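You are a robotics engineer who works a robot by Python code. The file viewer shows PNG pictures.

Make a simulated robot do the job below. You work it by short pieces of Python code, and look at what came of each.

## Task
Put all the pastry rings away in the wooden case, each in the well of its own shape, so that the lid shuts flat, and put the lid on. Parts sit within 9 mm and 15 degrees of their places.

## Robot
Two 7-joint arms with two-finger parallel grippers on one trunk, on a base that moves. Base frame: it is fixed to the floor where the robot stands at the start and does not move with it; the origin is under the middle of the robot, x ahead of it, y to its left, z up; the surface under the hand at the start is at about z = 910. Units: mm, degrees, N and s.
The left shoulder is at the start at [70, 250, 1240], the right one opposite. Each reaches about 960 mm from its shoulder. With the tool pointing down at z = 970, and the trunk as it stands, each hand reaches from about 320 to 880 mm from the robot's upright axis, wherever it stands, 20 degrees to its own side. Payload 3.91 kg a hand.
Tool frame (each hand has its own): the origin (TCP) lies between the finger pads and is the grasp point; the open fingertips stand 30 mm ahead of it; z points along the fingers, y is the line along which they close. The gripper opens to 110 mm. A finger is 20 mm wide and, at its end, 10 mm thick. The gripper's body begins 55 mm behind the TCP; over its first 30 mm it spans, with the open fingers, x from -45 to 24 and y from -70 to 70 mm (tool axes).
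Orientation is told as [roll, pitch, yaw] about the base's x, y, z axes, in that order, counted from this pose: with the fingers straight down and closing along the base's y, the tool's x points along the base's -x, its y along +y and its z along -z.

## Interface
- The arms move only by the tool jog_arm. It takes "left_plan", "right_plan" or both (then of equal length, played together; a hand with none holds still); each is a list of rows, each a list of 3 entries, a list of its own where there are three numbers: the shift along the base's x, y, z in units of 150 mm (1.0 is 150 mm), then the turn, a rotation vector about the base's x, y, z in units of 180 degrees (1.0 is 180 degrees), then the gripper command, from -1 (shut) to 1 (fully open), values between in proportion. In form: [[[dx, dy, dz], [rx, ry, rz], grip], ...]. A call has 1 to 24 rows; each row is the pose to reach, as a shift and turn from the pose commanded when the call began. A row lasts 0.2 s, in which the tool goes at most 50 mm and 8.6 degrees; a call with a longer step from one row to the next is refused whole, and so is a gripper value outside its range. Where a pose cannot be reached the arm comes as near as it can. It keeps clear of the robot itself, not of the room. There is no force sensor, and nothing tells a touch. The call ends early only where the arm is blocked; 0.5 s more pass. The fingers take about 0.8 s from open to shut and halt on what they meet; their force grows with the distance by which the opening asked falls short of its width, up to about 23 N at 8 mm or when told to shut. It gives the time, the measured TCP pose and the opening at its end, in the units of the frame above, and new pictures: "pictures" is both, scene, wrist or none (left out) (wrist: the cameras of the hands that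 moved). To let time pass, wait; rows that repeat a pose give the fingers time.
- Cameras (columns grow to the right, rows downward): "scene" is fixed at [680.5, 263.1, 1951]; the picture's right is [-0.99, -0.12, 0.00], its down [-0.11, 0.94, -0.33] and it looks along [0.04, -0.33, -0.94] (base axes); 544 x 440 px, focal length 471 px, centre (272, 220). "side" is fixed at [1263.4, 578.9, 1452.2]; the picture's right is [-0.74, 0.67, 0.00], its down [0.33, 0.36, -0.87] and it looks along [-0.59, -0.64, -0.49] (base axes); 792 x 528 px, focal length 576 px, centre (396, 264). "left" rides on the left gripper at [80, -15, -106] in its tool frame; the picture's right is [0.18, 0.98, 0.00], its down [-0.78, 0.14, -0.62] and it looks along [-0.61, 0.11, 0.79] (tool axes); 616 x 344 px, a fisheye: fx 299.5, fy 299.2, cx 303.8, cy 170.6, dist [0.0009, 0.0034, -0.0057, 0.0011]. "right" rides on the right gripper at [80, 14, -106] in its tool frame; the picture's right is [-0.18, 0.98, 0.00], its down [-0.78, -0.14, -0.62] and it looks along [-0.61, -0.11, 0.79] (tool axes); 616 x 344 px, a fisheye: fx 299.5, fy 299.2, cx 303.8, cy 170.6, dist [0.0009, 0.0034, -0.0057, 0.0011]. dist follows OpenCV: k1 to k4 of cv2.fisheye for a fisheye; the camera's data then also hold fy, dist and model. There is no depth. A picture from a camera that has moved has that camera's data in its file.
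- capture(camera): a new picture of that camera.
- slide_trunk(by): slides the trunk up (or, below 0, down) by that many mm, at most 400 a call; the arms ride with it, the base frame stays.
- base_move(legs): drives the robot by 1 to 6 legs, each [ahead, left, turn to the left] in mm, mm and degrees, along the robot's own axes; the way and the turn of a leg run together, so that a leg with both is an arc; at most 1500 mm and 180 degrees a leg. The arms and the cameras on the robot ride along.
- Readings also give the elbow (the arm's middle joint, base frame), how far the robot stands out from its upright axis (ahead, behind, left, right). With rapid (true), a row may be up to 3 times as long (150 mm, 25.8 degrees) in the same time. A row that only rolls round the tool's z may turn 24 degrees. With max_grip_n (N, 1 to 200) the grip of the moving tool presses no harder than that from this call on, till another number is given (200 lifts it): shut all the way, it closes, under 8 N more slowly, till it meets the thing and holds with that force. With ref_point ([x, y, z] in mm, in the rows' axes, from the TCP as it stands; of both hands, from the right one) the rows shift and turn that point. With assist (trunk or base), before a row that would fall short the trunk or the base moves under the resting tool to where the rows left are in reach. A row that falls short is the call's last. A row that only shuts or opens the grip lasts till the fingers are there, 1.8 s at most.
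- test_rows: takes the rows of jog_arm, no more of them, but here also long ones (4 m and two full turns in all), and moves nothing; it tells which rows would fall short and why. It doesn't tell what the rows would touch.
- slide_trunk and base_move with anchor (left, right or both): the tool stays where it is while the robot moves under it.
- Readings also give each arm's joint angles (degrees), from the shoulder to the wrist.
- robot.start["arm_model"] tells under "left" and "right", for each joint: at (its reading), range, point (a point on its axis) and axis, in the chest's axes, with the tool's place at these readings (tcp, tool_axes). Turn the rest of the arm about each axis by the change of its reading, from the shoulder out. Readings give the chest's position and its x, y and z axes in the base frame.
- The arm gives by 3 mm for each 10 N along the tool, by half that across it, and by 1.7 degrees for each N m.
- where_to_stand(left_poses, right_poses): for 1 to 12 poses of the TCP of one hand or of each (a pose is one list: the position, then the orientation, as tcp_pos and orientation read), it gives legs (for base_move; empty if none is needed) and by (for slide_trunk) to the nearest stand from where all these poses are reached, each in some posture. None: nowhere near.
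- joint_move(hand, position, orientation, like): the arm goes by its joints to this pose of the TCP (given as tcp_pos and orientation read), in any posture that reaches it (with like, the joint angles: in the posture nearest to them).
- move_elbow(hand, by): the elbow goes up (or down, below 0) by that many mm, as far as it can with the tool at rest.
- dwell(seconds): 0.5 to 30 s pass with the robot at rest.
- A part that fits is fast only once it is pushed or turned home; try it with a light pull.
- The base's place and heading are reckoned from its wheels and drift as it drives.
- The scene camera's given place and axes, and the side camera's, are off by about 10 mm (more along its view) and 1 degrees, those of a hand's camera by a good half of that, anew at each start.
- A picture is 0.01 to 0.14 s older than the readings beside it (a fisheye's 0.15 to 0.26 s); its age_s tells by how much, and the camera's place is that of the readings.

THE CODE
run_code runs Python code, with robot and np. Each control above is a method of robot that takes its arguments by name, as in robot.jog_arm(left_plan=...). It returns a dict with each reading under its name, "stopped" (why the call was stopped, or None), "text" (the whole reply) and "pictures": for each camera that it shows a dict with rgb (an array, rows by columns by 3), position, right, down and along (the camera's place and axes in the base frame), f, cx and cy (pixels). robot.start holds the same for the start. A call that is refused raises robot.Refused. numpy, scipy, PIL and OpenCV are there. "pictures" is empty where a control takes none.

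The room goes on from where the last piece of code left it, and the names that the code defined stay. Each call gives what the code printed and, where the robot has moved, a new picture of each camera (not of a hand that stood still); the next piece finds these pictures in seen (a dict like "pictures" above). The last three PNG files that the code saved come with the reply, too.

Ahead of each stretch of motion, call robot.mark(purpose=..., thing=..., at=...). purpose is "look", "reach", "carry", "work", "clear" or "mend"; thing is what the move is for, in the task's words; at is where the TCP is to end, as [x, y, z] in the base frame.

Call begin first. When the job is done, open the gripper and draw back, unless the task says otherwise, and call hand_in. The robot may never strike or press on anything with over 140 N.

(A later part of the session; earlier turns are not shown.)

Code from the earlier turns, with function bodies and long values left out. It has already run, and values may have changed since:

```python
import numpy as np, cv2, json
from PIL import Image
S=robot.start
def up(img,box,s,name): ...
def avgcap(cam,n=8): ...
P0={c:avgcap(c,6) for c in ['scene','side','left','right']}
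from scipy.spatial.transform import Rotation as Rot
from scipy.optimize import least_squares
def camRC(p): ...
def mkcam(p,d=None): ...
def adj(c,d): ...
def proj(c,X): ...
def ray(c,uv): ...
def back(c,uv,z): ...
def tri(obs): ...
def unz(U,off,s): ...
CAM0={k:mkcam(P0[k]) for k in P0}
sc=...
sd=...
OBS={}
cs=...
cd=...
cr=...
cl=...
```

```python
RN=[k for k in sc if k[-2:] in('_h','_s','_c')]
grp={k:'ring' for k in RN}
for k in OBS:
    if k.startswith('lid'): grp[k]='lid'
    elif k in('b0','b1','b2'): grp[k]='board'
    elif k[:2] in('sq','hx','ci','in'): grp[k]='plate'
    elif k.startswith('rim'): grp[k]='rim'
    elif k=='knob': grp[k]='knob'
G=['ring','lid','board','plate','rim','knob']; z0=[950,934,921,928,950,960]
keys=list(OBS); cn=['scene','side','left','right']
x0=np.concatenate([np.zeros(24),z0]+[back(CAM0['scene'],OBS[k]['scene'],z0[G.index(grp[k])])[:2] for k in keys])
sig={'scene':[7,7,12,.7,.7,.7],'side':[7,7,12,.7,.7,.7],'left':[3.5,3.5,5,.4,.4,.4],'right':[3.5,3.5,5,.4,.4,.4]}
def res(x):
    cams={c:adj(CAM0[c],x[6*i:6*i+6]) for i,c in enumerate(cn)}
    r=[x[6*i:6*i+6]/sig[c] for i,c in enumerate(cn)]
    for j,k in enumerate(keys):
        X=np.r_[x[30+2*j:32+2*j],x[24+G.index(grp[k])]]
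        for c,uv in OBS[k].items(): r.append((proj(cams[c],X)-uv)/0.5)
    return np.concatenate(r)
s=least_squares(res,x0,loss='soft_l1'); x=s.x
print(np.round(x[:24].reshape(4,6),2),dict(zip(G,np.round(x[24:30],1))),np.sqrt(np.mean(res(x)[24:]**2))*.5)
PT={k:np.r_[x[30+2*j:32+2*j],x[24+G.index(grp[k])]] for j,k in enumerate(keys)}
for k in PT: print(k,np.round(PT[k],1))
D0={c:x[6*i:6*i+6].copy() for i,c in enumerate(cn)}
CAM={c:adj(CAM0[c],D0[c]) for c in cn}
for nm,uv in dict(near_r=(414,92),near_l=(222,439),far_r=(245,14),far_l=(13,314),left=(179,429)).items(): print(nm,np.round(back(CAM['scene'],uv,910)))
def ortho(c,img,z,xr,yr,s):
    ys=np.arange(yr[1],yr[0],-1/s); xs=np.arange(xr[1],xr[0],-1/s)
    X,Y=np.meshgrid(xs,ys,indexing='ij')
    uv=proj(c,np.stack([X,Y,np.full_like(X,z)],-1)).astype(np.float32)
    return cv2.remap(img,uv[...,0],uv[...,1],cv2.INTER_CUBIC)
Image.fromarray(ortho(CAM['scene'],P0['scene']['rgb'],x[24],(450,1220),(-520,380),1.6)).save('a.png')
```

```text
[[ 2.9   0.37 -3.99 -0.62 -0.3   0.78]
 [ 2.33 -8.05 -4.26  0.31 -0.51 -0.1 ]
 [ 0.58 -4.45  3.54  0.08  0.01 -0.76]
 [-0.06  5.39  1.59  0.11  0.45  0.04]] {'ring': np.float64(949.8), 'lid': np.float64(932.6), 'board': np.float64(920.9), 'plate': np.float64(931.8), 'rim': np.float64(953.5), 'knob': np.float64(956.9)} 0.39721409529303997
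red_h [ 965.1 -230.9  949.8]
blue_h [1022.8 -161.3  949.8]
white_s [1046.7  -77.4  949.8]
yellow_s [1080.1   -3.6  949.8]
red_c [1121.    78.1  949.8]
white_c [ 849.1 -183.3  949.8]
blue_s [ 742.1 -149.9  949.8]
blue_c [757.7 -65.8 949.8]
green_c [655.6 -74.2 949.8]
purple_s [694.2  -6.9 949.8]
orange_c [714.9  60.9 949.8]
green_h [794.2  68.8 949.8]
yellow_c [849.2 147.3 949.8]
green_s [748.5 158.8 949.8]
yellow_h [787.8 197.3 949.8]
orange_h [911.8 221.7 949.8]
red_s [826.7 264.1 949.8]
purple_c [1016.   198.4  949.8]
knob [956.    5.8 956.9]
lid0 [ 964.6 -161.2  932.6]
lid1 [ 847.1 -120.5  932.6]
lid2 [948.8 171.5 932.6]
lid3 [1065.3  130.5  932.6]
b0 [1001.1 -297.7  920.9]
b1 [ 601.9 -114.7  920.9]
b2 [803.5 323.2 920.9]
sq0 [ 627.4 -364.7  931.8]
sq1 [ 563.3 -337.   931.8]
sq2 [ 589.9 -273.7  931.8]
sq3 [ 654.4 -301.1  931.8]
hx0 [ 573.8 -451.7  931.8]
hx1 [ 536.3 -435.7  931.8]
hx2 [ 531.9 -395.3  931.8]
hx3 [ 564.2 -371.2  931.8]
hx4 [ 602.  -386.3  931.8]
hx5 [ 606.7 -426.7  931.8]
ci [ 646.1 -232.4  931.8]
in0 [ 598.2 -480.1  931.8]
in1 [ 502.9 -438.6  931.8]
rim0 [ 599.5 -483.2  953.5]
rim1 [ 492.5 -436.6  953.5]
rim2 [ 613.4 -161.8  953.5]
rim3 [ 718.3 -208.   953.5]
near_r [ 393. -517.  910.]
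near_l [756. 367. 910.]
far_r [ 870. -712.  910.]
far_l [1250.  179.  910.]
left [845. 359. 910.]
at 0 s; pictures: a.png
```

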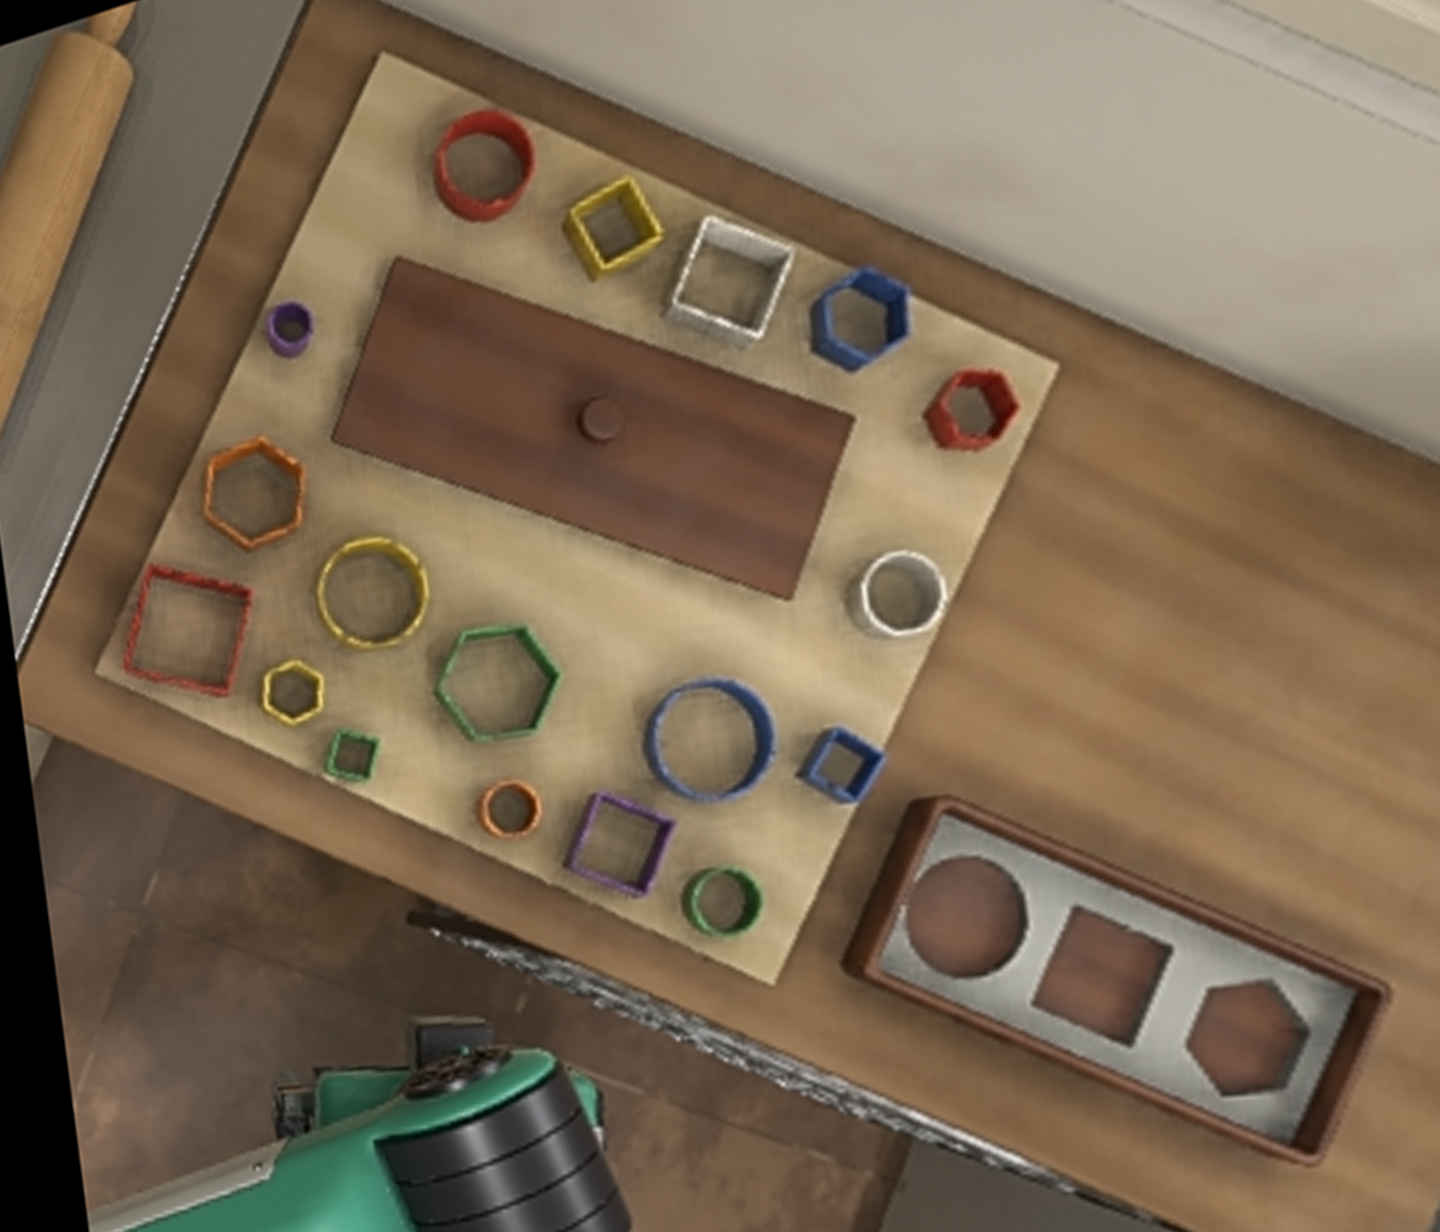

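```python
lib=r'''
import numpy as np, cv2
from scipy.spatial.transform import Rotation as Rot
from scipy.ndimage import map_coordinates, gaussian_filter1d
def Rz(d):
    a=np.radians(d);c,s=np.cos(a),np.sin(a);return np.array([[c,-s,0],[s,c,0],[0,0,1.]])
NS={'c':0,'s':4,'h':6}
# shape: (n,a,b,ox,oy,yaw) ; object: dict(R,p,h,sh=[outer,holes..])
def shp(n,a,b=None,ox=0,oy=0,yaw=0): return (n,a,a if b is None else b,ox,oy,yaw)
def interval(sh,o,d):
    n,a,b,ox,oy,yw=sh
    R=Rz(yw)[:2,:2]
    o2=((o[:2]-[ox,oy])@R)/[a,b]; d2=(d[:,:2]@R)/[a,b]
    if n==0:
        A=(d2**2).sum(1)+1e-15;B=d2@o2;C=o2@o2-1;D=B*B-A*C;q=np.sqrt(np.maximum(D,0))
        return np.where(D>0,(-B-q)/A,1e9),np.where(D>0,(-B+q)/A,-1e9)
    t0=np.full(len(d),-1e9);t1=-t0
    for k in range(n//2):
        nn=np.array([np.cos(2*np.pi*k/n),np.sin(2*np.pi*k/n)]);dn=d2@nn;dn=np.where(abs(dn)<1e-12,1e-12,dn);on=o2@nn
        u=(-1-on)/dn;v=(1-on)/dn
        t0=np.maximum(t0,np.minimum(u,v));t1=np.minimum(t1,np.maximum(u,v))
    return t0,t1
def cast(objs,C,D):
    best=np.full(len(D),1e8);idx=np.full(len(D),-1)
    for i,(k,ob) in enumerate(objs.items()):
        o=(C-ob['p'])@ob['R']
        s0=ob['sh'][0];rad=np.sqrt((1.2*s0[1])**2+(1.2*s0[2])**2+ob['h']**2/4)
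        cen=ob['p']+ob['R']@[s0[3],s0[4],ob['h']/2]-C
        m=np.nonzero(cen@cen-(D@cen)**2<rad*rad)[0]
        if not len(m): continue
        d=D[m]@ob['R']
        dz=np.where(abs(d[:,2])<1e-12,1e-12,d[:,2]);u=-o[2]/dz;v=(ob['h']-o[2])/dz
        t0,t1=interval(ob['sh'][0],o,d)
        t0=np.maximum(t0,np.minimum(u,v));t1=np.minimum(t1,np.maximum(u,v))
        for sh in ob['sh'][1:]:
            a,b=interval(sh,o,d);t0=np.where((t0>a)&(t0<b),b,t0)
        hit=(t0<t1)&(t0>0)&(t0<best[m])
        best[m[hit]]=t0[hit];idx[m[hit]]=i
    return best,idx
def unit_edges(sh,step,h):
    n,a,b=sh[:3];U=[];T=[]
    if n==0:
        m=max(24,int(2*np.pi*a/step));t=(np.arange(m)+.5)*2*np.pi/m
        for z in(0,1):
            U.append(np.c_[np.cos(t),np.sin(t),np.full(m,z)]);T.append(np.c_[-np.sin(t),np.cos(t),np.zeros(m)])
    else:
        w=np.tan(np.pi/n)
        for k in range(n):
            nn=np.array([np.cos(2*np.pi*k/n),np.sin(2*np.pi*k/n)]);tt=np.array([-nn[1],nn[0]])
            L=w*np.hypot(a*tt[0],b*tt[1]);e=1-min(0.3,(2.0 if L<45 else 8)/L);m=max(3,min(40,int(2*L*e/step)));s=np.linspace(-e,e,m)*w
            for z in(0,1):
                U.append(np.c_[nn+s[:,None]*tt,np.full(m,z)]);T.append(np.tile(np.r_[tt,0],(m,1)))
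            if h>20 and a<45 and b<45:
                zz=np.linspace(.15,.85,6);U.append(np.c_[np.tile(nn+w*tt,(6,1)),zz]);T.append(np.tile([0,0,1.],(6,1)))
    return np.vstack(U),np.vstack(T)
def upoint(ob,j,U):
    n,a,b,ox,oy,yw=ob['sh'][j]
    L=(U*[a,b,ob['h']])@Rz(yw).T+[ox,oy,0]
    return L@ob['R'].T+ob['p']
def feat(img,wl=0.6):
    lab=cv2.cvtColor(np.clip(img,0,255).astype(np.float32)/255,cv2.COLOR_RGB2Lab);lab[...,0]*=wl;return lab
def sample(F,uv):
    uv=uv.astype(np.float32);return cv2.remap(F,uv[...,0],uv[...,1],cv2.INTER_CUBIC,borderMode=cv2.BORDER_REPLICATE)
def measure(view,cam,objs,names,proj,ray,rng=2.5,step=1.5,clear=2.0,ming=2.0):
    F=view['F'];H,W=F.shape[:2];keys=list(objs);E=[]
    for k in names:
        if k not in objs: continue
        ob=objs[k]
        for j,sh in enumerate(ob['sh']):
            U,T=unit_edges(sh,step,ob['h'])
            if sh[0]==0 and j==0 and ob['h']>20:
                o=(cam['C']-ob['p'])@ob['R'];dd=np.hypot(o[0],o[1])
                if dd>sh[1]*1.3:
                    zz=np.linspace(.15,.85,8)
                    for sg in(-1,1):
                        t=np.arctan2(o[1],o[0])+sg*np.arccos(sh[1]/dd)
                        U=np.vstack([U,np.c_[np.full(8,np.cos(t)),np.full(8,np.sin(t)),zz]]);T=np.vstack([T,np.tile([0,0,1.],(8,1))])
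            if ob.get('toponly'): m=U[:,2]==1;U=U[m];T=T[m]
            X=upoint(ob,j,U);uv=proj(cam,X);t=proj(cam,upoint(ob,j,U+1e-3*T))-uv
            ok=(uv[:,0]>5)&(uv[:,0]<W-6)&(uv[:,1]>5)&(uv[:,1]<H-6)&((X-cam['C'])@cam['R'][2]>20)
            if view.get('mask') is not None:
                q=np.clip(np.round(uv).astype(int),0,[W-1,H-1]);ok&=view['mask'][q[:,1],q[:,0]]>0
            if not ok.any(): continue
            U,X,uv,t=U[ok],X[ok],uv[ok],t[ok];n=np.c_[-t[:,1],t[:,0]];n/=np.linalg.norm(n,axis=1,keepdims=True)+1e-15
            E.append([k,j,U,X,uv,n])
    if not E: return []
    X=np.vstack([e[3] for e in E]);uv=np.vstack([e[4] for e in E]);n=np.vstack([e[5] for e in E]);me=np.concatenate([np.full(len(e[2]),keys.index(e[0])) for e in E])
    offs=np.array([-clear,-clear/2,-.08,.08,clear/2,clear])
    t,idx=cast(objs,cam['C'],ray(cam,(uv[:,None]+offs[None,:,None]*n[:,None]).reshape(-1,2)));t=t.reshape(-1,6);idx=idx.reshape(-1,6)
    dist=np.linalg.norm(X-cam['C'],axis=1);tol=0.004*dist+0.6
    vis=((idx[:,2]==me)&(abs(t[:,2]-dist)<tol))|((idx[:,3]==me)&(abs(t[:,3]-dist)<tol))
    vis&=(np.minimum(t[:,2],t[:,3])>dist-tol)
    ok=vis&(idx[:,2]!=idx[:,3])&(idx[:,0]==idx[:,2])&(idx[:,1]==idx[:,2])&(idx[:,4]==idx[:,3])&(idx[:,5]==idx[:,3])
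    bad=[i for i,k in enumerate(keys) if objs[k].get('block')]
    if bad: ok&=~np.isin(idx,bad).any(1)
    s=np.arange(-rng-1,rng+1.01,.25);tg=np.c_[n[:,1],-n[:,0]]
    Pp=sum(sample(F,uv[:,None]+s[None,:,None]*n[:,None]+w*tg[:,None]) for w in(-.7,0,.7))/3
    g=gaussian_filter1d(Pp,2,axis=1,order=1)*4
    # gradient along the overall colour change across the edge
    i0=np.argmin(abs(s+min(rng,clear)));i1=np.argmin(abs(s-min(rng,clear)))
    dv=Pp[:,i1]-Pp[:,i0];dv/=np.linalg.norm(dv,axis=1,keepdims=True)+1e-9
    gm=np.linalg.norm(g,axis=2) if rng>2.6 else (g*dv[:,None]).sum(2)
    sc_=gm*np.exp(-.5*(s/(rng*1.3))**2)
    ii=np.clip(np.argmax(sc_[:,3:-3],1)+3,1,len(s)-2);r=np.arange(len(ii))
    for it in range(3):
        ii=np.clip(ii+(gm[r,ii+1]>gm[r,ii]).astype(int)-(gm[r,ii-1]>gm[r,ii]).astype(int),1,len(s)-2)
    a,b,c=gm[r,ii-1],gm[r,ii],gm[r,ii+1];den=a-2*b+c
    off=s[ii]+np.clip(.5*(a-c)/np.where(den<-1e-9,den,-1e9),-1,1)*.25
    ok&=(b>ming)&(abs(off)<rng)
    out=[];i=0
    for k,j,U,_,u_,n_ in E:
        m=ok[i:i+len(U)];o=off[i:i+len(U)];w=np.minimum(1,b[i:i+len(U)]/(3*ming));i+=len(U)
        if m.any(): out.append(dict(k=k,j=j,U=U[m],uv=(u_+o[:,None]*n_)[m],n=n_[m],w=w[m]))
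    return out
'''
open('lib.py','w').write(lib); exec(lib)
ORD={'c':['purple_c','orange_c','green_c','white_c','red_c','yellow_c','blue_c'],'s':['green_s','blue_s','yellow_s','purple_s','white_s','red_s'],'h':['yellow_h','red_h','blue_h','orange_h','green_h']}
par={}
for k in RN: par[k+'.x'],par[k+'.y']=PT[k][:2]; par[k+'.a']=0.
for k,v in zip(ORD['c'],[27,36,44,52,60,68,76]): par[k+'.d']=v
for k,v in zip(ORD['s'],[27,36,44,52,60,68]): par[k+'.d']=v
for k,v in zip(ORD['h'],[35,43,51,59,67]): par[k+'.d']=v
# yaw of a flat's normal from corner pixels
cor={'red_h':(628,105),'blue_h':(537,198),'white_s':(417,299),'yellow_s':(363,429),'blue_s':(973,274),'purple_s':(1013,498),'green_h':(828,601),'green_s':(869,821),'yellow_h':(835,922),'orange_h':(528,869),'red_s':(666,954)}
for k,U in cor.items():
    v=back(CAM['scene'],unz(U,(20,120),4),950)-PT[k]; n=NS[k[-1]]
    par[k+'.a']=(np.degrees(np.arctan2(v[1],v[0]))+180/n+180/n)%(360/n)-180/n
    print(k,round(par[k+'.a'],1),round(2*np.hypot(*v[:2])*np.cos(np.pi/n),1))
par.update({'zt':911,'zb':921,'h':29,'t':2.5,'case.x':606,'case.y':-322.5,'case.a':-23.2,'case.W':124,'case.L':307,'case.t':9,'case.zr':953.5,'case.zp':931.8,'case.zf':920,
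 'wc.y':99,'wc.x':0,'wc.d':77,'ws.y':3.5,'ws.x':0,'ws.d':69.5,'ws.a':0,'wh.y':-96,'wh.x':0,'wh.d':70,'wh.a':30,
 'lid.x':956.5,'lid.y':5,'lid.a':-19.2,'lid.W':124,'lid.L':309,'lid.z':932.6,'lid.t':6,'knob.d':27,'knob.z':957,'knob.t':10,'brd.x':902,'brd.y':13,'brd.a':-24.7,'brd.W':439,'brd.L':482})
for c in cn:
    for i in range(6): par[f'{c}.{i}']=D0[c][i]
def ringobj(p,k,R,pos):
    n=NS[k[-1]];d=p[k+'.d']/2
    return dict(R=R,p=pos,h=p['h'],sh=[shp(n,d),shp(n,d-p['t'])])
def baseobjs(p):
    o={}
    R=Rz(p['case.a']);c=np.array([p['case.x'],p['case.y'],0]);W,L,t=p['case.W']/2,p['case.L']/2,p['case.t'];ez=np.array([0,0,1.])
    o['case']=dict(R=R,p=c+ez*p['zt'],h=p['case.zr']-p['zt'],sh=[shp(4,W,L),shp(4,W-t,L-t)])
    o['plate']=dict(R=R,p=c+ez*p['case.zf'],h=p['case.zp']-p['case.zf'],sh=[shp(4,W-t+.01,L-t+.01),shp(0,p['wc.d']/2,None,p['wc.x'],p['wc.y']),shp(4,p['ws.d']/2,None,p['ws.x'],p['ws.y'],p['ws.a']),shp(6,p['wh.d']/2,None,p['wh.x'],p['wh.y'],p['wh.a'])])
    o['floor']=dict(R=R,p=c+ez*p['zt'],h=p['case.zf']-p['zt'],sh=[shp(4,W-t,L-t)])
    o['brd']=dict(R=Rz(p['brd.a']),p=np.array([p['brd.x'],p['brd.y'],p['zt']]),h=p['zb']-p['zt'],sh=[shp(4,p['brd.W']/2,p['brd.L']/2)])
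    return o
def lidobjs(p,R,top):
    return {'lid':dict(R=R,p=top-R[:,2]*p['lid.t'],h=p['lid.t'],sh=[shp(4,p['lid.W']/2,p['lid.L']/2)]),
            'knob':dict(R=R,p=top+R[:,2]*(p['knob.z']-p['lid.z']-p['knob.t']),h=p['knob.t'],sh=[shp(0,p['knob.d']/2)])}
def fingers(Rt,pt,op):
    o={}
    for s in(-1,1):
        o[f'f{s}']=dict(R=Rt,p=pt+Rt@[0,s*(op/2+6),-5],h=36,sh=[shp(4,12,7.5)],block=True)
        o[f'g{s}']=dict(R=Rt,p=pt+Rt@[0,s*(op/2+10),-60],h=60,sh=[shp(4,15,12)],block=True)
    return o
def oriR(o): return Rot.from_euler('xyz',o,degrees=True).as_matrix()@np.diag([-1.,1,-1])
def objs0(p,v):
    o=baseobjs(p); o.update(lidobjs(p,Rz(p['lid.a']),np.array([p['lid.x'],p['lid.y'],p['lid.z']])))
    for k in RN: o[k]=ringobj(p,k,Rz(p[k+'.a']),np.array([p[k+'.x'],p[k+'.y'],p['zb']]))
    if 'tool' in v: o.update(fingers(*v['tool']))
    return o
def cam0(p,v): return adj(v['cam'],[p[f"{v['c']}.{i}"] for i in range(6)])
MASK={}
for c,poly in dict(left=[(0,344),(0,215),(80,205),(130,229),(300,254),(440,263),(500,250),(616,300),(616,344)],right=[(0,344),(0,300),(95,222),(180,221),(330,208),(450,185),(520,172),(616,200),(616,344)]).items():
    m=np.ones((344,616),np.uint8);cv2.fillPoly(m,[np.array(poly)],0)
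    yy,xx=np.mgrid[:344,:616];m[np.hypot(xx-303.8,yy-170.6)>318]=0;MASK[c]=m
V0=[]
for c in cn:
    v=dict(c=c,cam=CAM0[c],img=P0[c]['rgb'],F=feat(P0[c]['flt']),objs=objs0,camf=cam0,mask=MASK.get(c))
    if c in MASK: v['tool']=(oriR(S[c+'_orientation']),np.array(S[c+'_tcp_pos']),S[c+'_opening'])
    V0.append(v)
def draw(p,v,box,s,name,names=None,full=False):
    cam=v['camf'](p,v);o=v['objs'](p,v);x0,y0,x1,y1=box
    im=cv2.resize(v['img'][y0:y1,x0:x1],None,fx=s,fy=s,interpolation=cv2.INTER_CUBIC).copy()
    for k,ob in o.items():
        if names and k not in names: continue
        if ob.get('block') and not full: continue
        for j,sh in enumerate(ob['sh']):
            U,T=unit_edges(sh,1.5,ob['h']);X=upoint(ob,j,U);d=X-cam['C'];L=np.linalg.norm(d,axis=1)
            t,_=cast(o,cam['C'],d/L[:,None]);m=(t>L-.7)&(d@cam['R'][2]>10)
            for u in (proj(cam,X[m])-[x0,y0]+.5)*s-.5:
                if abs(u).max()<5000: cv2.circle(im,(int(u[0]*16),int(u[1]*16)),14,(0,255,255),-1,cv2.LINE_AA,4)
    Image.fromarray(im).save(name)
draw(par,V0[0],(20,70,400,430),3.5,'a.png');draw(par,V0[1],(130,170,550,528),3,'b.png');draw(par,V0[2],(0,10,616,300),2.4,'c.png',full=True)
```

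```text
red_h 2.6 43.3
blue_h 29.4 53.7
white_s -23.5 58.0
yellow_s 32.2 44.1
blue_s -35.7 34.1
purple_s -27.0 51.9
green_h 5.8 68.1
green_s -13.7 25.3
yellow_h -27.6 35.5
orange_h 29.8 61.7
red_s -14.7 66.8
at 0 s; pictures: a.png, b.png, c.png
```

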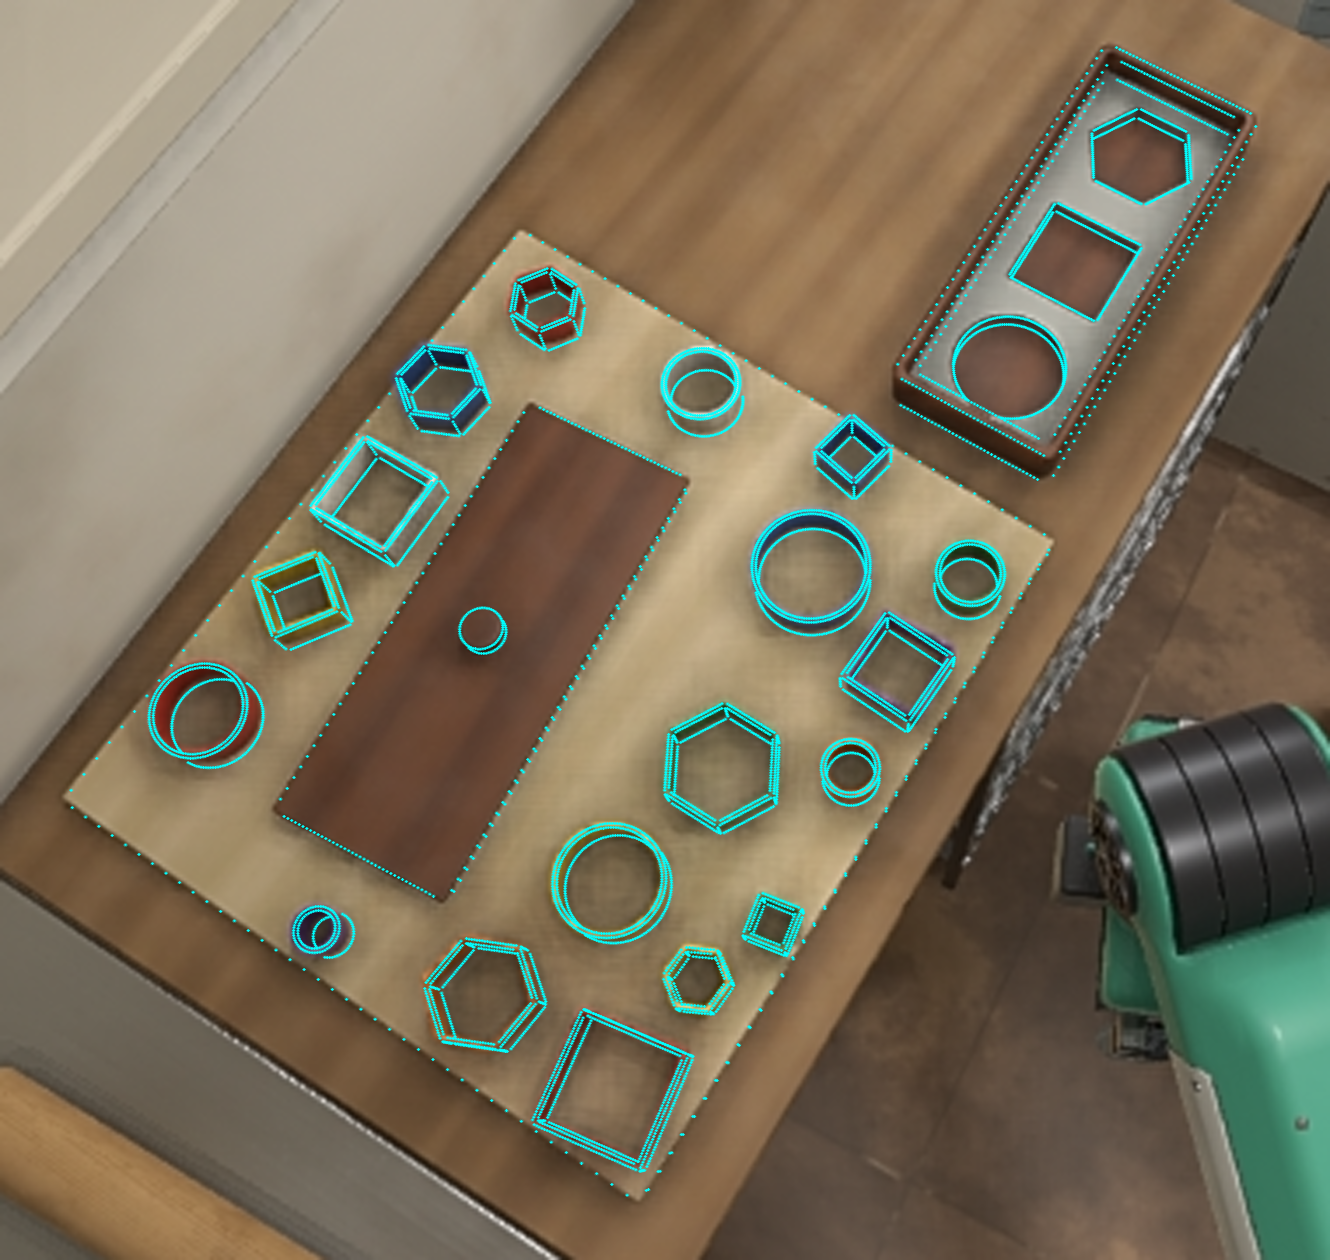

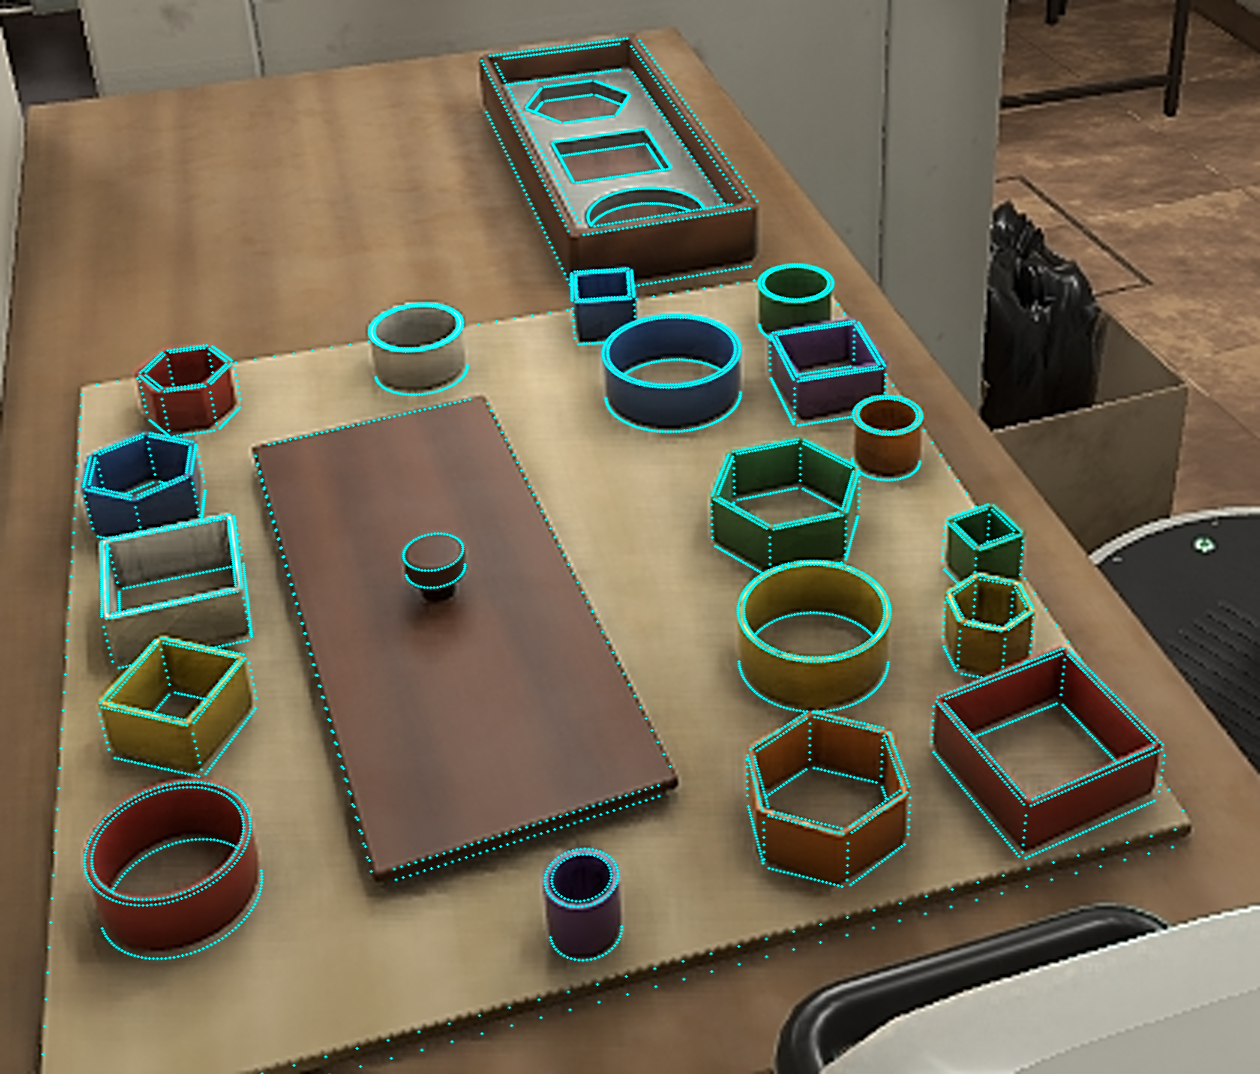

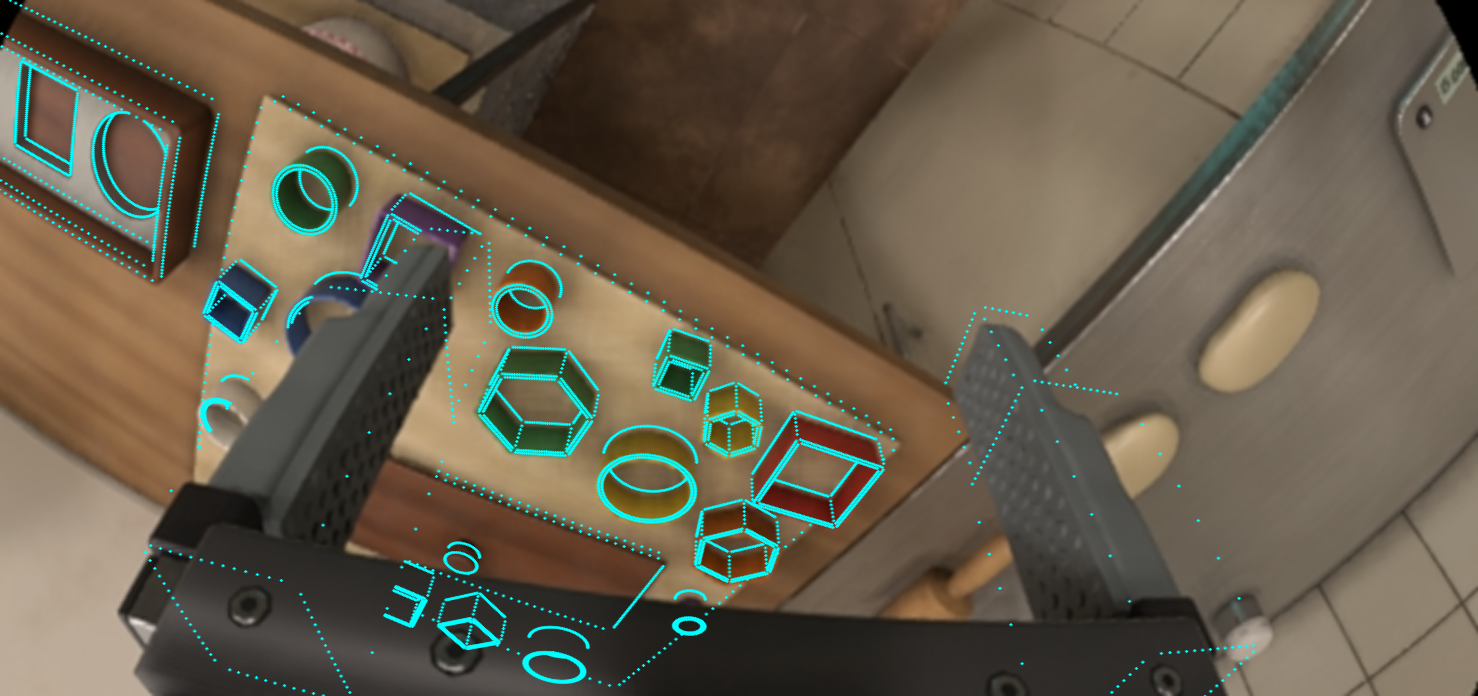

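```python
def fit(p,views,free,prior,rngs=(3,2.5,2),verbose=True,sigpx=0.35,gn=3,cov=False):
    p=dict(p);free=list(free)
    for rng in rngs:
        M=[]
        for v in views:
            o=v['objs'](p,v);names=v.get('names') or [k for k in o if not o[k].get('block')]
            M.append(measure(v,v['camf'](p,v),o,names,proj,ray,rng=rng,step=v.get('step',2.0),clear=v.get('clear',1.6)))
        class Spy(dict):
            def __getitem__(s,k): s.used.add(k); return dict.__getitem__(s,k)
        def rv(p,v,m):
            if not m: return np.zeros(0)
            o=v['objs'](p,v);cam=v['camf'](p,v)
            X=np.vstack([upoint(o[e['k']],e['j'],e['U']) for e in m])
            return ((proj(cam,X)-v['_uv'])*v['_n']).sum(1)
        dep=[]
        for v,m in zip(views,M):
            if m:
                v['_uv']=np.vstack([e['uv'] for e in m]);v['_n']=np.vstack([e['n'] for e in m]);v['_w']=np.concatenate([e['w']*v.get('ow',{}).get(e['k'],1) for e in m])*v.get('w',1)
            q=Spy(p);q.used=set();rv(q,v,m);dep.append(q.used);v['_M']=m
        for it in range(gn):
            H=np.zeros((len(free),)*2);g=np.zeros(len(free))
            for v,m,dp in zip(views,M,dep):
                if not m: continue
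                r=rv(p,v,m);ii=[i for i,k in enumerate(free) if k in dp]
                if it==0:
                    J=np.zeros((len(r),len(ii)))
                    for a,i in enumerate(ii):
                        k=free[i];o_=p[k];p[k]=o_+.01;J[:,a]=(rv(p,v,m)-r)/.01;p[k]=o_
                    v['_J']=J
                J=v['_J'];c=max(.4,rng/3 if rng>2.6 else .4)
                w=v['_w']/(1+(r/c)**2)/sigpx**2/4
                H[np.ix_(ii,ii)]+=J.T@(J*w[:,None]);g[ii]+=J.T@(w*r);v['_r']=r
            for i,k in enumerate(free):
                mu,s=prior.get(k,(p[k],20));H[i,i]+=1/s**2;g[i]+=(p[k]-mu)/s**2
            dx=-np.linalg.solve(H,g)
            for i,k in enumerate(free): p[k]+=dx[i]
    if verbose:
        print(' | '.join(f"{v.get('id',v['c'])} n={len(v['_r'])} med={np.median(abs(v['_r'])):.2f}" for v in views if v['_M']))
    fit.sd=dict(zip(free,np.sqrt(np.diag(np.linalg.inv(H)))))
    return p
par.update({'h':27,'zb':923,'zt':917,'case.W':120,'case.L':304,'case.t':7,'case.zf':921})
camprior={f'{c}.{i}':(0,sig[c][i]) for c in cn for i in range(6)}
free=[k for k in par if not(k.endswith('_c.a'))]
import time;t0=time.time()
par=fit(par,V0,free,camprior,rngs=(3,3,2.5,2,1.5));print(time.time()-t0)
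def show(p,pre):
    for k in pre: print(k,{a[len(k):]:round(float(b),2) for a,b in p.items() if a.startswith(k)})
show(par,sum(ORD.values(),[])+['z','h','t','case','wc','ws','wh.','lid','knob','brd','scene','side','left','right'])
draw(par,V0[3],(230,10,616,250),3.6,'a.png');draw(par,V0[1],(130,170,550,528),3,'b.png');draw(par,V0[2],(0,10,400,300),3.5,'c.png')
```

```text
scene n=3409 med=0.18 | side n=2781 med=0.21 | left n=1589 med=0.17 | right n=1215 med=0.17
5.858556270599365
purple_c {'.x': 1014.69, '.y': 198.49, '.a': 0.0, '.d': 25.71}
orange_c {'.x': 711.77, '.y': 59.8, '.a': 0.0, '.d': 33.72}
green_c {'.x': 653.7, '.y': -75.07, '.a': 0.0, '.d': 41.52}
white_c {'.x': 847.16, '.y': -183.66, '.a': 0.0, '.d': 49.14}
red_c {'.x': 1118.49, '.y': 75.6, '.a': 0.0, '.d': 58.41}
yellow_c {'.x': 847.32, '.y': 146.27, '.a': 0.0, '.d': 66.33}
blue_c {'.x': 755.39, '.y': -66.76, '.a': 0.0, '.d': 74.11}
green_s {'.x': 745.24, '.y': 158.6, '.a': -13.87, '.d': 25.89}
blue_s {'.x': 739.24, '.y': -151.12, '.a': -30.4, '.d': 33.93}
yellow_s {'.x': 1078.41, '.y': -5.63, '.a': 29.84, '.d': 42.95}
purple_s {'.x': 689.74, '.y': -10.38, '.a': -21.93, '.d': 50.18}
white_s {'.x': 1044.37, '.y': -79.5, '.a': -21.83, '.d': 59.36}
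red_s {'.x': 823.7, '.y': 261.85, '.a': -13.37, '.d': 66.5}
yellow_h {'.x': 785.12, '.y': 195.94, '.a': -33.75, '.d': 35.38}
red_h {'.x': 964.38, '.y': -232.9, '.a': -2.47, '.d': 41.87}
blue_h {'.x': 1021.8, '.y': -162.29, '.a': 31.41, '.d': 50.47}
orange_h {'.x': 910.21, '.y': 220.7, '.a': 24.38, '.d': 58.12}
green_h {'.x': 791.31, '.y': 67.08, '.a': 5.67, '.d': 66.42}
z {'t': 919.37, 'b': 922.81}
h {'': 27.47}
t {'': 1.71}
case {'.x': 605.93, '.y': -318.83, '.a': -23.24, '.W': 111.93, '.L': 303.57, '.t': 1.12, '.zr': 955.75, '.zp': 933.71, '.zf': 920.6}
wc {'.y': 94.23, '.x': 0.48, '.d': 79.68}
ws {'.y': 0.56, '.x': 0.9, '.d': 72.08, '.a': -0.1}
wh. {'y': -100.64, 'x': 2.39, 'd': 74.97, 'a': 30.09}
lid {'.x': 954.04, '.y': 5.51, '.a': -19.23, '.W': 123.17, '.L': 309.86, '.z': 934.43, '.t': 7.32}
knob {'.d': 21.3, '.z': 960.41, '.t': 21.94}
brd {'.x': 899.49, '.y': 12.1, '.a': -24.77, '.W': 439.35, '.L': 478.68}
scene {'.0': 12.35, '.1': 6.14, '.2': -1.3, '.3': -0.9, '.4': 0.04, '.5': 0.72}
side {'.0': 0.66, '.1': -8.41, '.2': -3.63, '.3': 0.23, '.4': -0.68, '.5': -0.02}
left {'.0': 2.09, '.1': -3.54, '.2': 5.66, '.3': -0.41, '.4': 0.22, '.5': -0.72}
right {'.0': -1.49, '.1': 6.21, '.2': 2.66, '.3': -0.33, '.4': 0.21, '.5': 0.02}
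at 0 s; pictures: a.png, b.png, c.png
```

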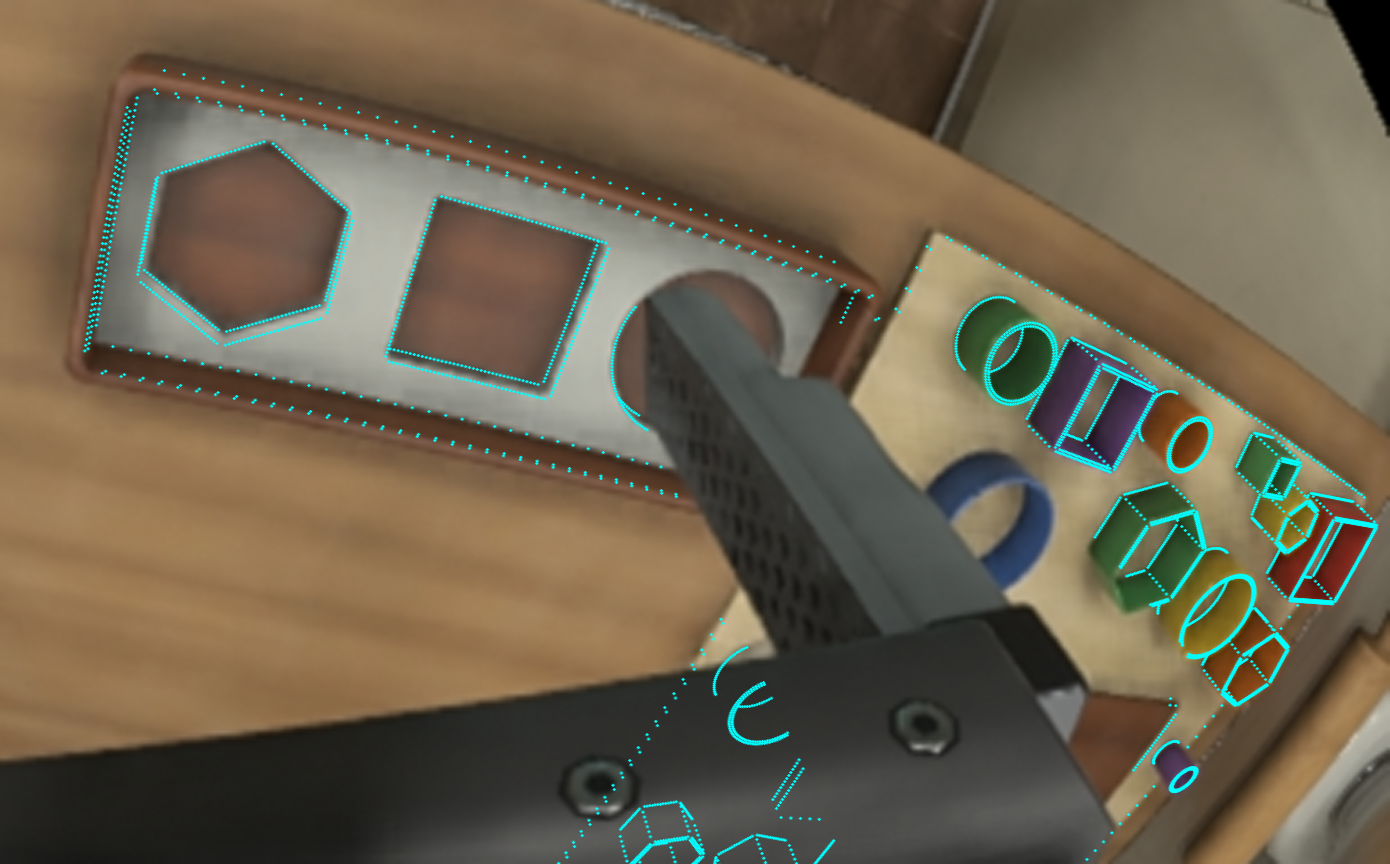

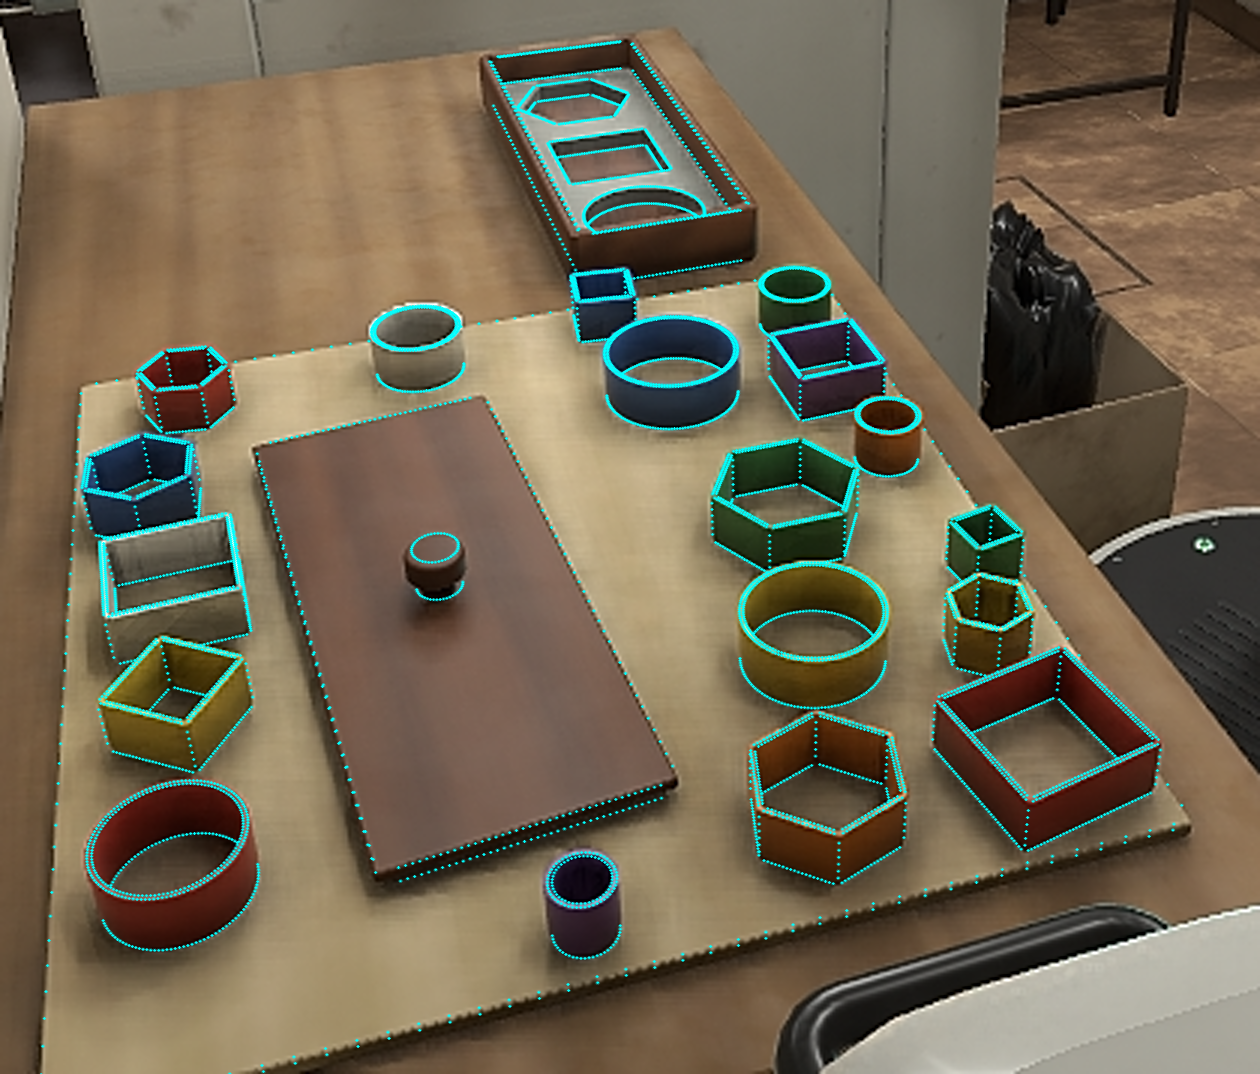

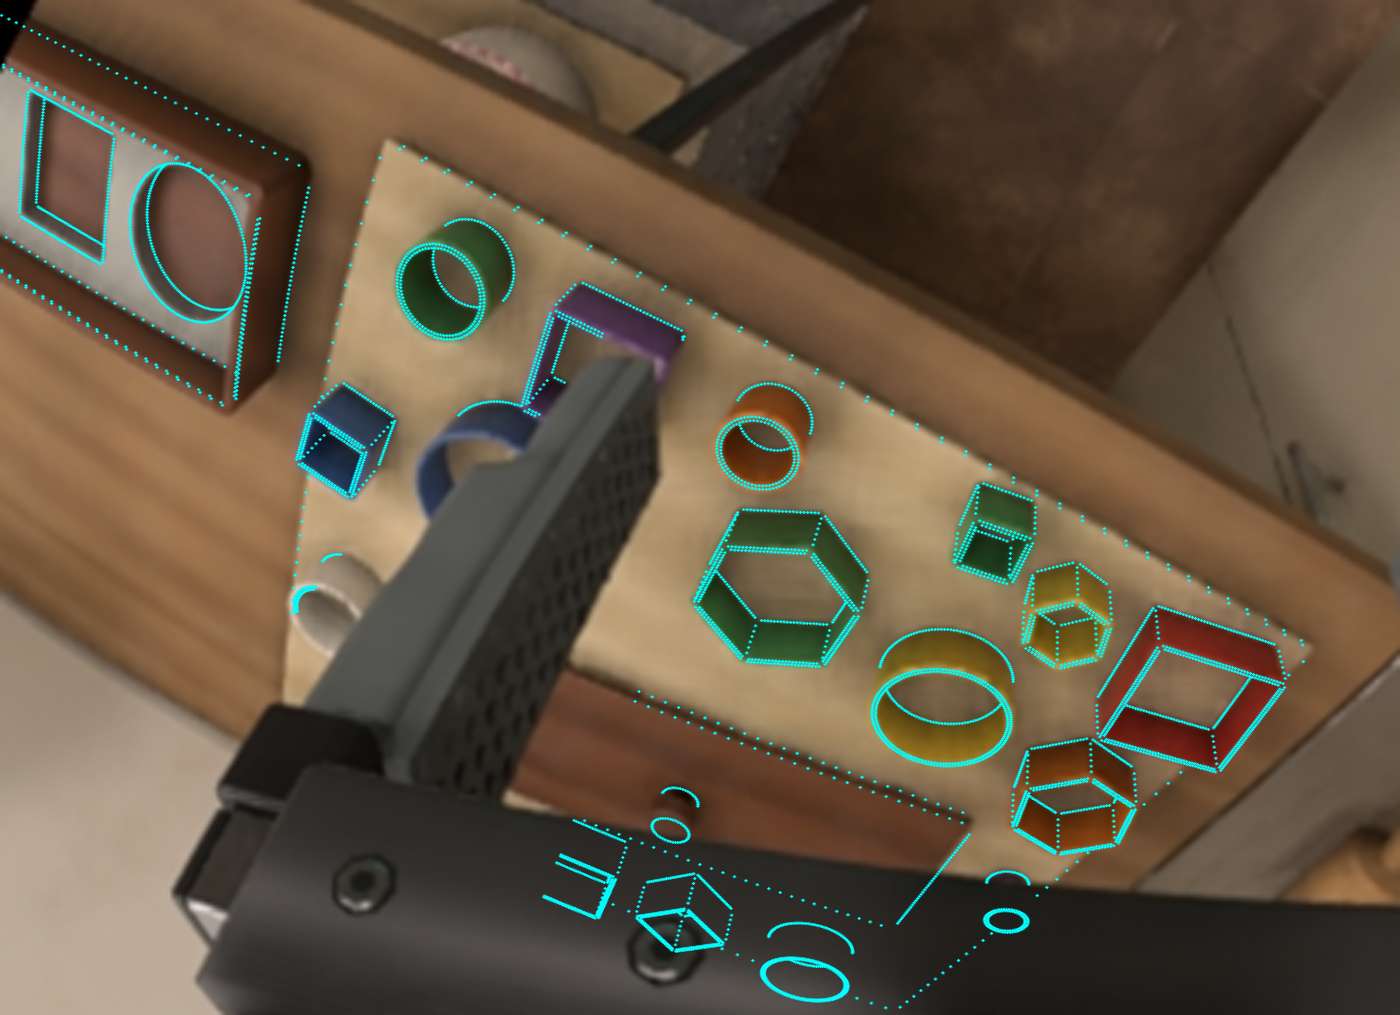

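```python
lib=lib.replace("    bad=[i for i,k","""    cre=np.concatenate([np.full(len(e[2]),bool(objs[e[0]].get('crease')) and e[1]>0)&(e[2][:,2]==1) for e in E])
    own=(idx==me[:,None]); lo=own[:,:3].all(1); hi=own[:,3:].all(1)
    okc=vis&((lo&hi)|ok)
    ok=np.where(cre,okc,ok)
    bad=[i for i,k""").replace("            if ob.get('toponly')","            if ob.get('crease') and j==0: continue\n            if ob.get('toponly')")
open('lib.py','w').write(lib); exec(lib)
_bo=baseobjs
def baseobjs(p,_bo=_bo):
    o=_bo(p);o['plate']['crease']=True;o['brd']['toponly']=True;return o
par.update({'case.W':121,'case.L':310,'case.t':8,'case.zr':954,'case.zp':933,'case.zf':922,'zt':916,'case.x':605,'case.y':-323,'wc.y':98.3,'wc.x':0,'wc.d':78,'ws.y':4,'ws.x':0,'ws.d':70,'wh.y':-95.5,'wh.x':0,'wh.d':70,'knob.d':26,'knob.t':11,'knob.z':958})
for v in V0: v['names']=RN+['plate','brd','lid']
free=[k for k in par if not(k.endswith('_c.a') or k.startswith('knob') or k in('zt','case.W','case.L','case.t','case.zr','ws.y','ws.x','ws.a','lid.t'))]
par=fit(par,V0,free,camprior,rngs=(3,2.5,2,1.5))
show(par,['z','h','t','case','wc','ws','wh.','lid','brd','scene','side','left','right'])
draw(par,V0[3],(230,10,500,170),5,'a.png');draw(par,V0[1],(270,170,410,280),8,'b.png')
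CAM={c:cam0(par,v) for c,v in zip(cn,V0)}
print('base disc',[np.round(back(CAM['scene'],u,150)) for u in[(402,285),(460,259),(480,426),(530,275)]])
print('steel edge',[np.round(back(CAM['side'],u,900)) for u in[(582,468),(790,401)]],[np.round(back(CAM['left'],u,900)) for u in[(400,185),(480,105),(575,5)]])
print('sheeter foot',[np.round(back(CAM['scene'],u,0)) for u in[(372,196),(441,232)]],'box',[np.round(back(CAM['scene'],u,250)) for u in[(455,228),(520,259),(543,250)]])
print('sheeter top',tri([(CAM['scene'],(333,5)),(CAM['side'],(214,168))]))
for z in (950,1000,1050,1100): print(z,'tub',[np.round(back(CAM['side'],u,z)) for u in[(392,515),(510,473),(590,473),(700,515)]],'sheeter',np.round(back(CAM['side'],(466,122),z)))
for z in (100,300,500): print('bar',z,[np.round(back(CAM['scene'],u,z)) for u in[(295,322),(378,165)]],np.round(back(CAM['left'],(245,10),z)))
Image.fromarray(cv2.resize(P0['scene']['rgb'],None,fx=2.5,fy=2.5,interpolation=cv2.INTER_CUBIC)).save('c.png')
```

```text
scene n=3152 med=0.17 | side n=2667 med=0.17 | left n=1489 med=0.15 | right n=1095 med=0.14
z {'t': 916.0, 'b': 922.15}
h {'': 27.53}
t {'': 1.69}
case {'.x': 604.75, '.y': -322.86, '.a': -23.22, '.W': 121.0, '.L': 310.0, '.t': 8.0, '.zr': 954.0, '.zp': 931.88, '.zf': 920.13}
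wc {'.y': 98.32, '.x': -0.06, '.d': 78.47}
ws {'.y': 4.0, '.x': 0.0, '.d': 70.51, '.a': -0.1}
wh. {'y': -96.04, 'x': -0.15, 'd': 70.53, 'a': 30.02}
lid {'.x': 954.01, '.y': 5.38, '.a': -19.21, '.W': 123.26, '.L': 310.08, '.z': 933.77, '.t': 7.32}
brd {'.x': 899.75, '.y': 12.04, '.a': -24.79, '.W': 439.14, '.L': 479.59}
scene {'.0': 11.52, '.1': 5.84, '.2': -2.15, '.3': -0.89, '.4': -0.02, '.5': 0.75}
side {'.0': 0.93, '.1': -8.74, '.2': -3.58, '.3': 0.28, '.4': -0.67, '.5': -0.02}
left {'.0': 2.2, '.1': -3.76, '.2': 5.84, '.3': -0.44, '.4': 0.23, '.5': -0.75}
right {'.0': -1.6, '.1': 6.25, '.2': 2.62, '.3': -0.35, '.4': 0.23, '.5': 0.06}
base disc [array([ 211., -190.,  150.]), array([ -14., -325.,  150.]), array([-79., 279., 150.]), array([-286., -296.,  150.])]
steel edge [array([765., 381., 900.]), array([448., 515., 900.])] [array([787., 370., 900.]), array([606., 453., 900.]), array([373., 578., 900.])]
sheeter foot [array([ 321., -619.,    0.]), array([  11., -487.,   -0.])] box [array([  42., -414.,  250.]), array([-199., -322.,  250.]), array([-287., -369.,  250.])]
sheeter top (array([ 633.80221375, -769.45937723,  929.82585018]), [array([-2.2, -3.1]), array([3.8, 1.7])])
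950 tub [array([1004.,  299.,  950.]), array([873., 348., 950.]), array([809., 408., 950.]), array([773., 512., 950.])] sheeter [-123. -582.  950.]
1000 tub [array([1029.,  327., 1000.]), array([ 911.,  371., 1000.]), array([ 853.,  425., 1000.]), array([ 821.,  519., 1000.])] sheeter [  12. -469. 1000.]
1050 tub [array([1054.,  354., 1050.]), array([ 949.,  393., 1050.]), array([ 897.,  441., 1050.]), array([ 869.,  525., 1050.])] sheeter [ 148. -355. 1050.]
1100 tub [array([1079.,  381., 1100.]), array([ 987.,  416., 1100.]), array([ 942.,  458., 1100.]), array([ 917.,  532., 1100.])] sheeter [ 283. -242. 1100.]
bar 100 [array([605.,  -2., 100.]), array([ 321., -725.,  100.])] [653. -53. 100.]
bar 300 [array([612.,  27., 300.]), array([ 358., -617.,  300.])] [625. -20. 300.]
bar 500 [array([619.,  56., 500.]), array([ 396., -510.,  500.])] [597.  13. 500.]
at 0 s; pictures: a.png, b.png, c.png
```

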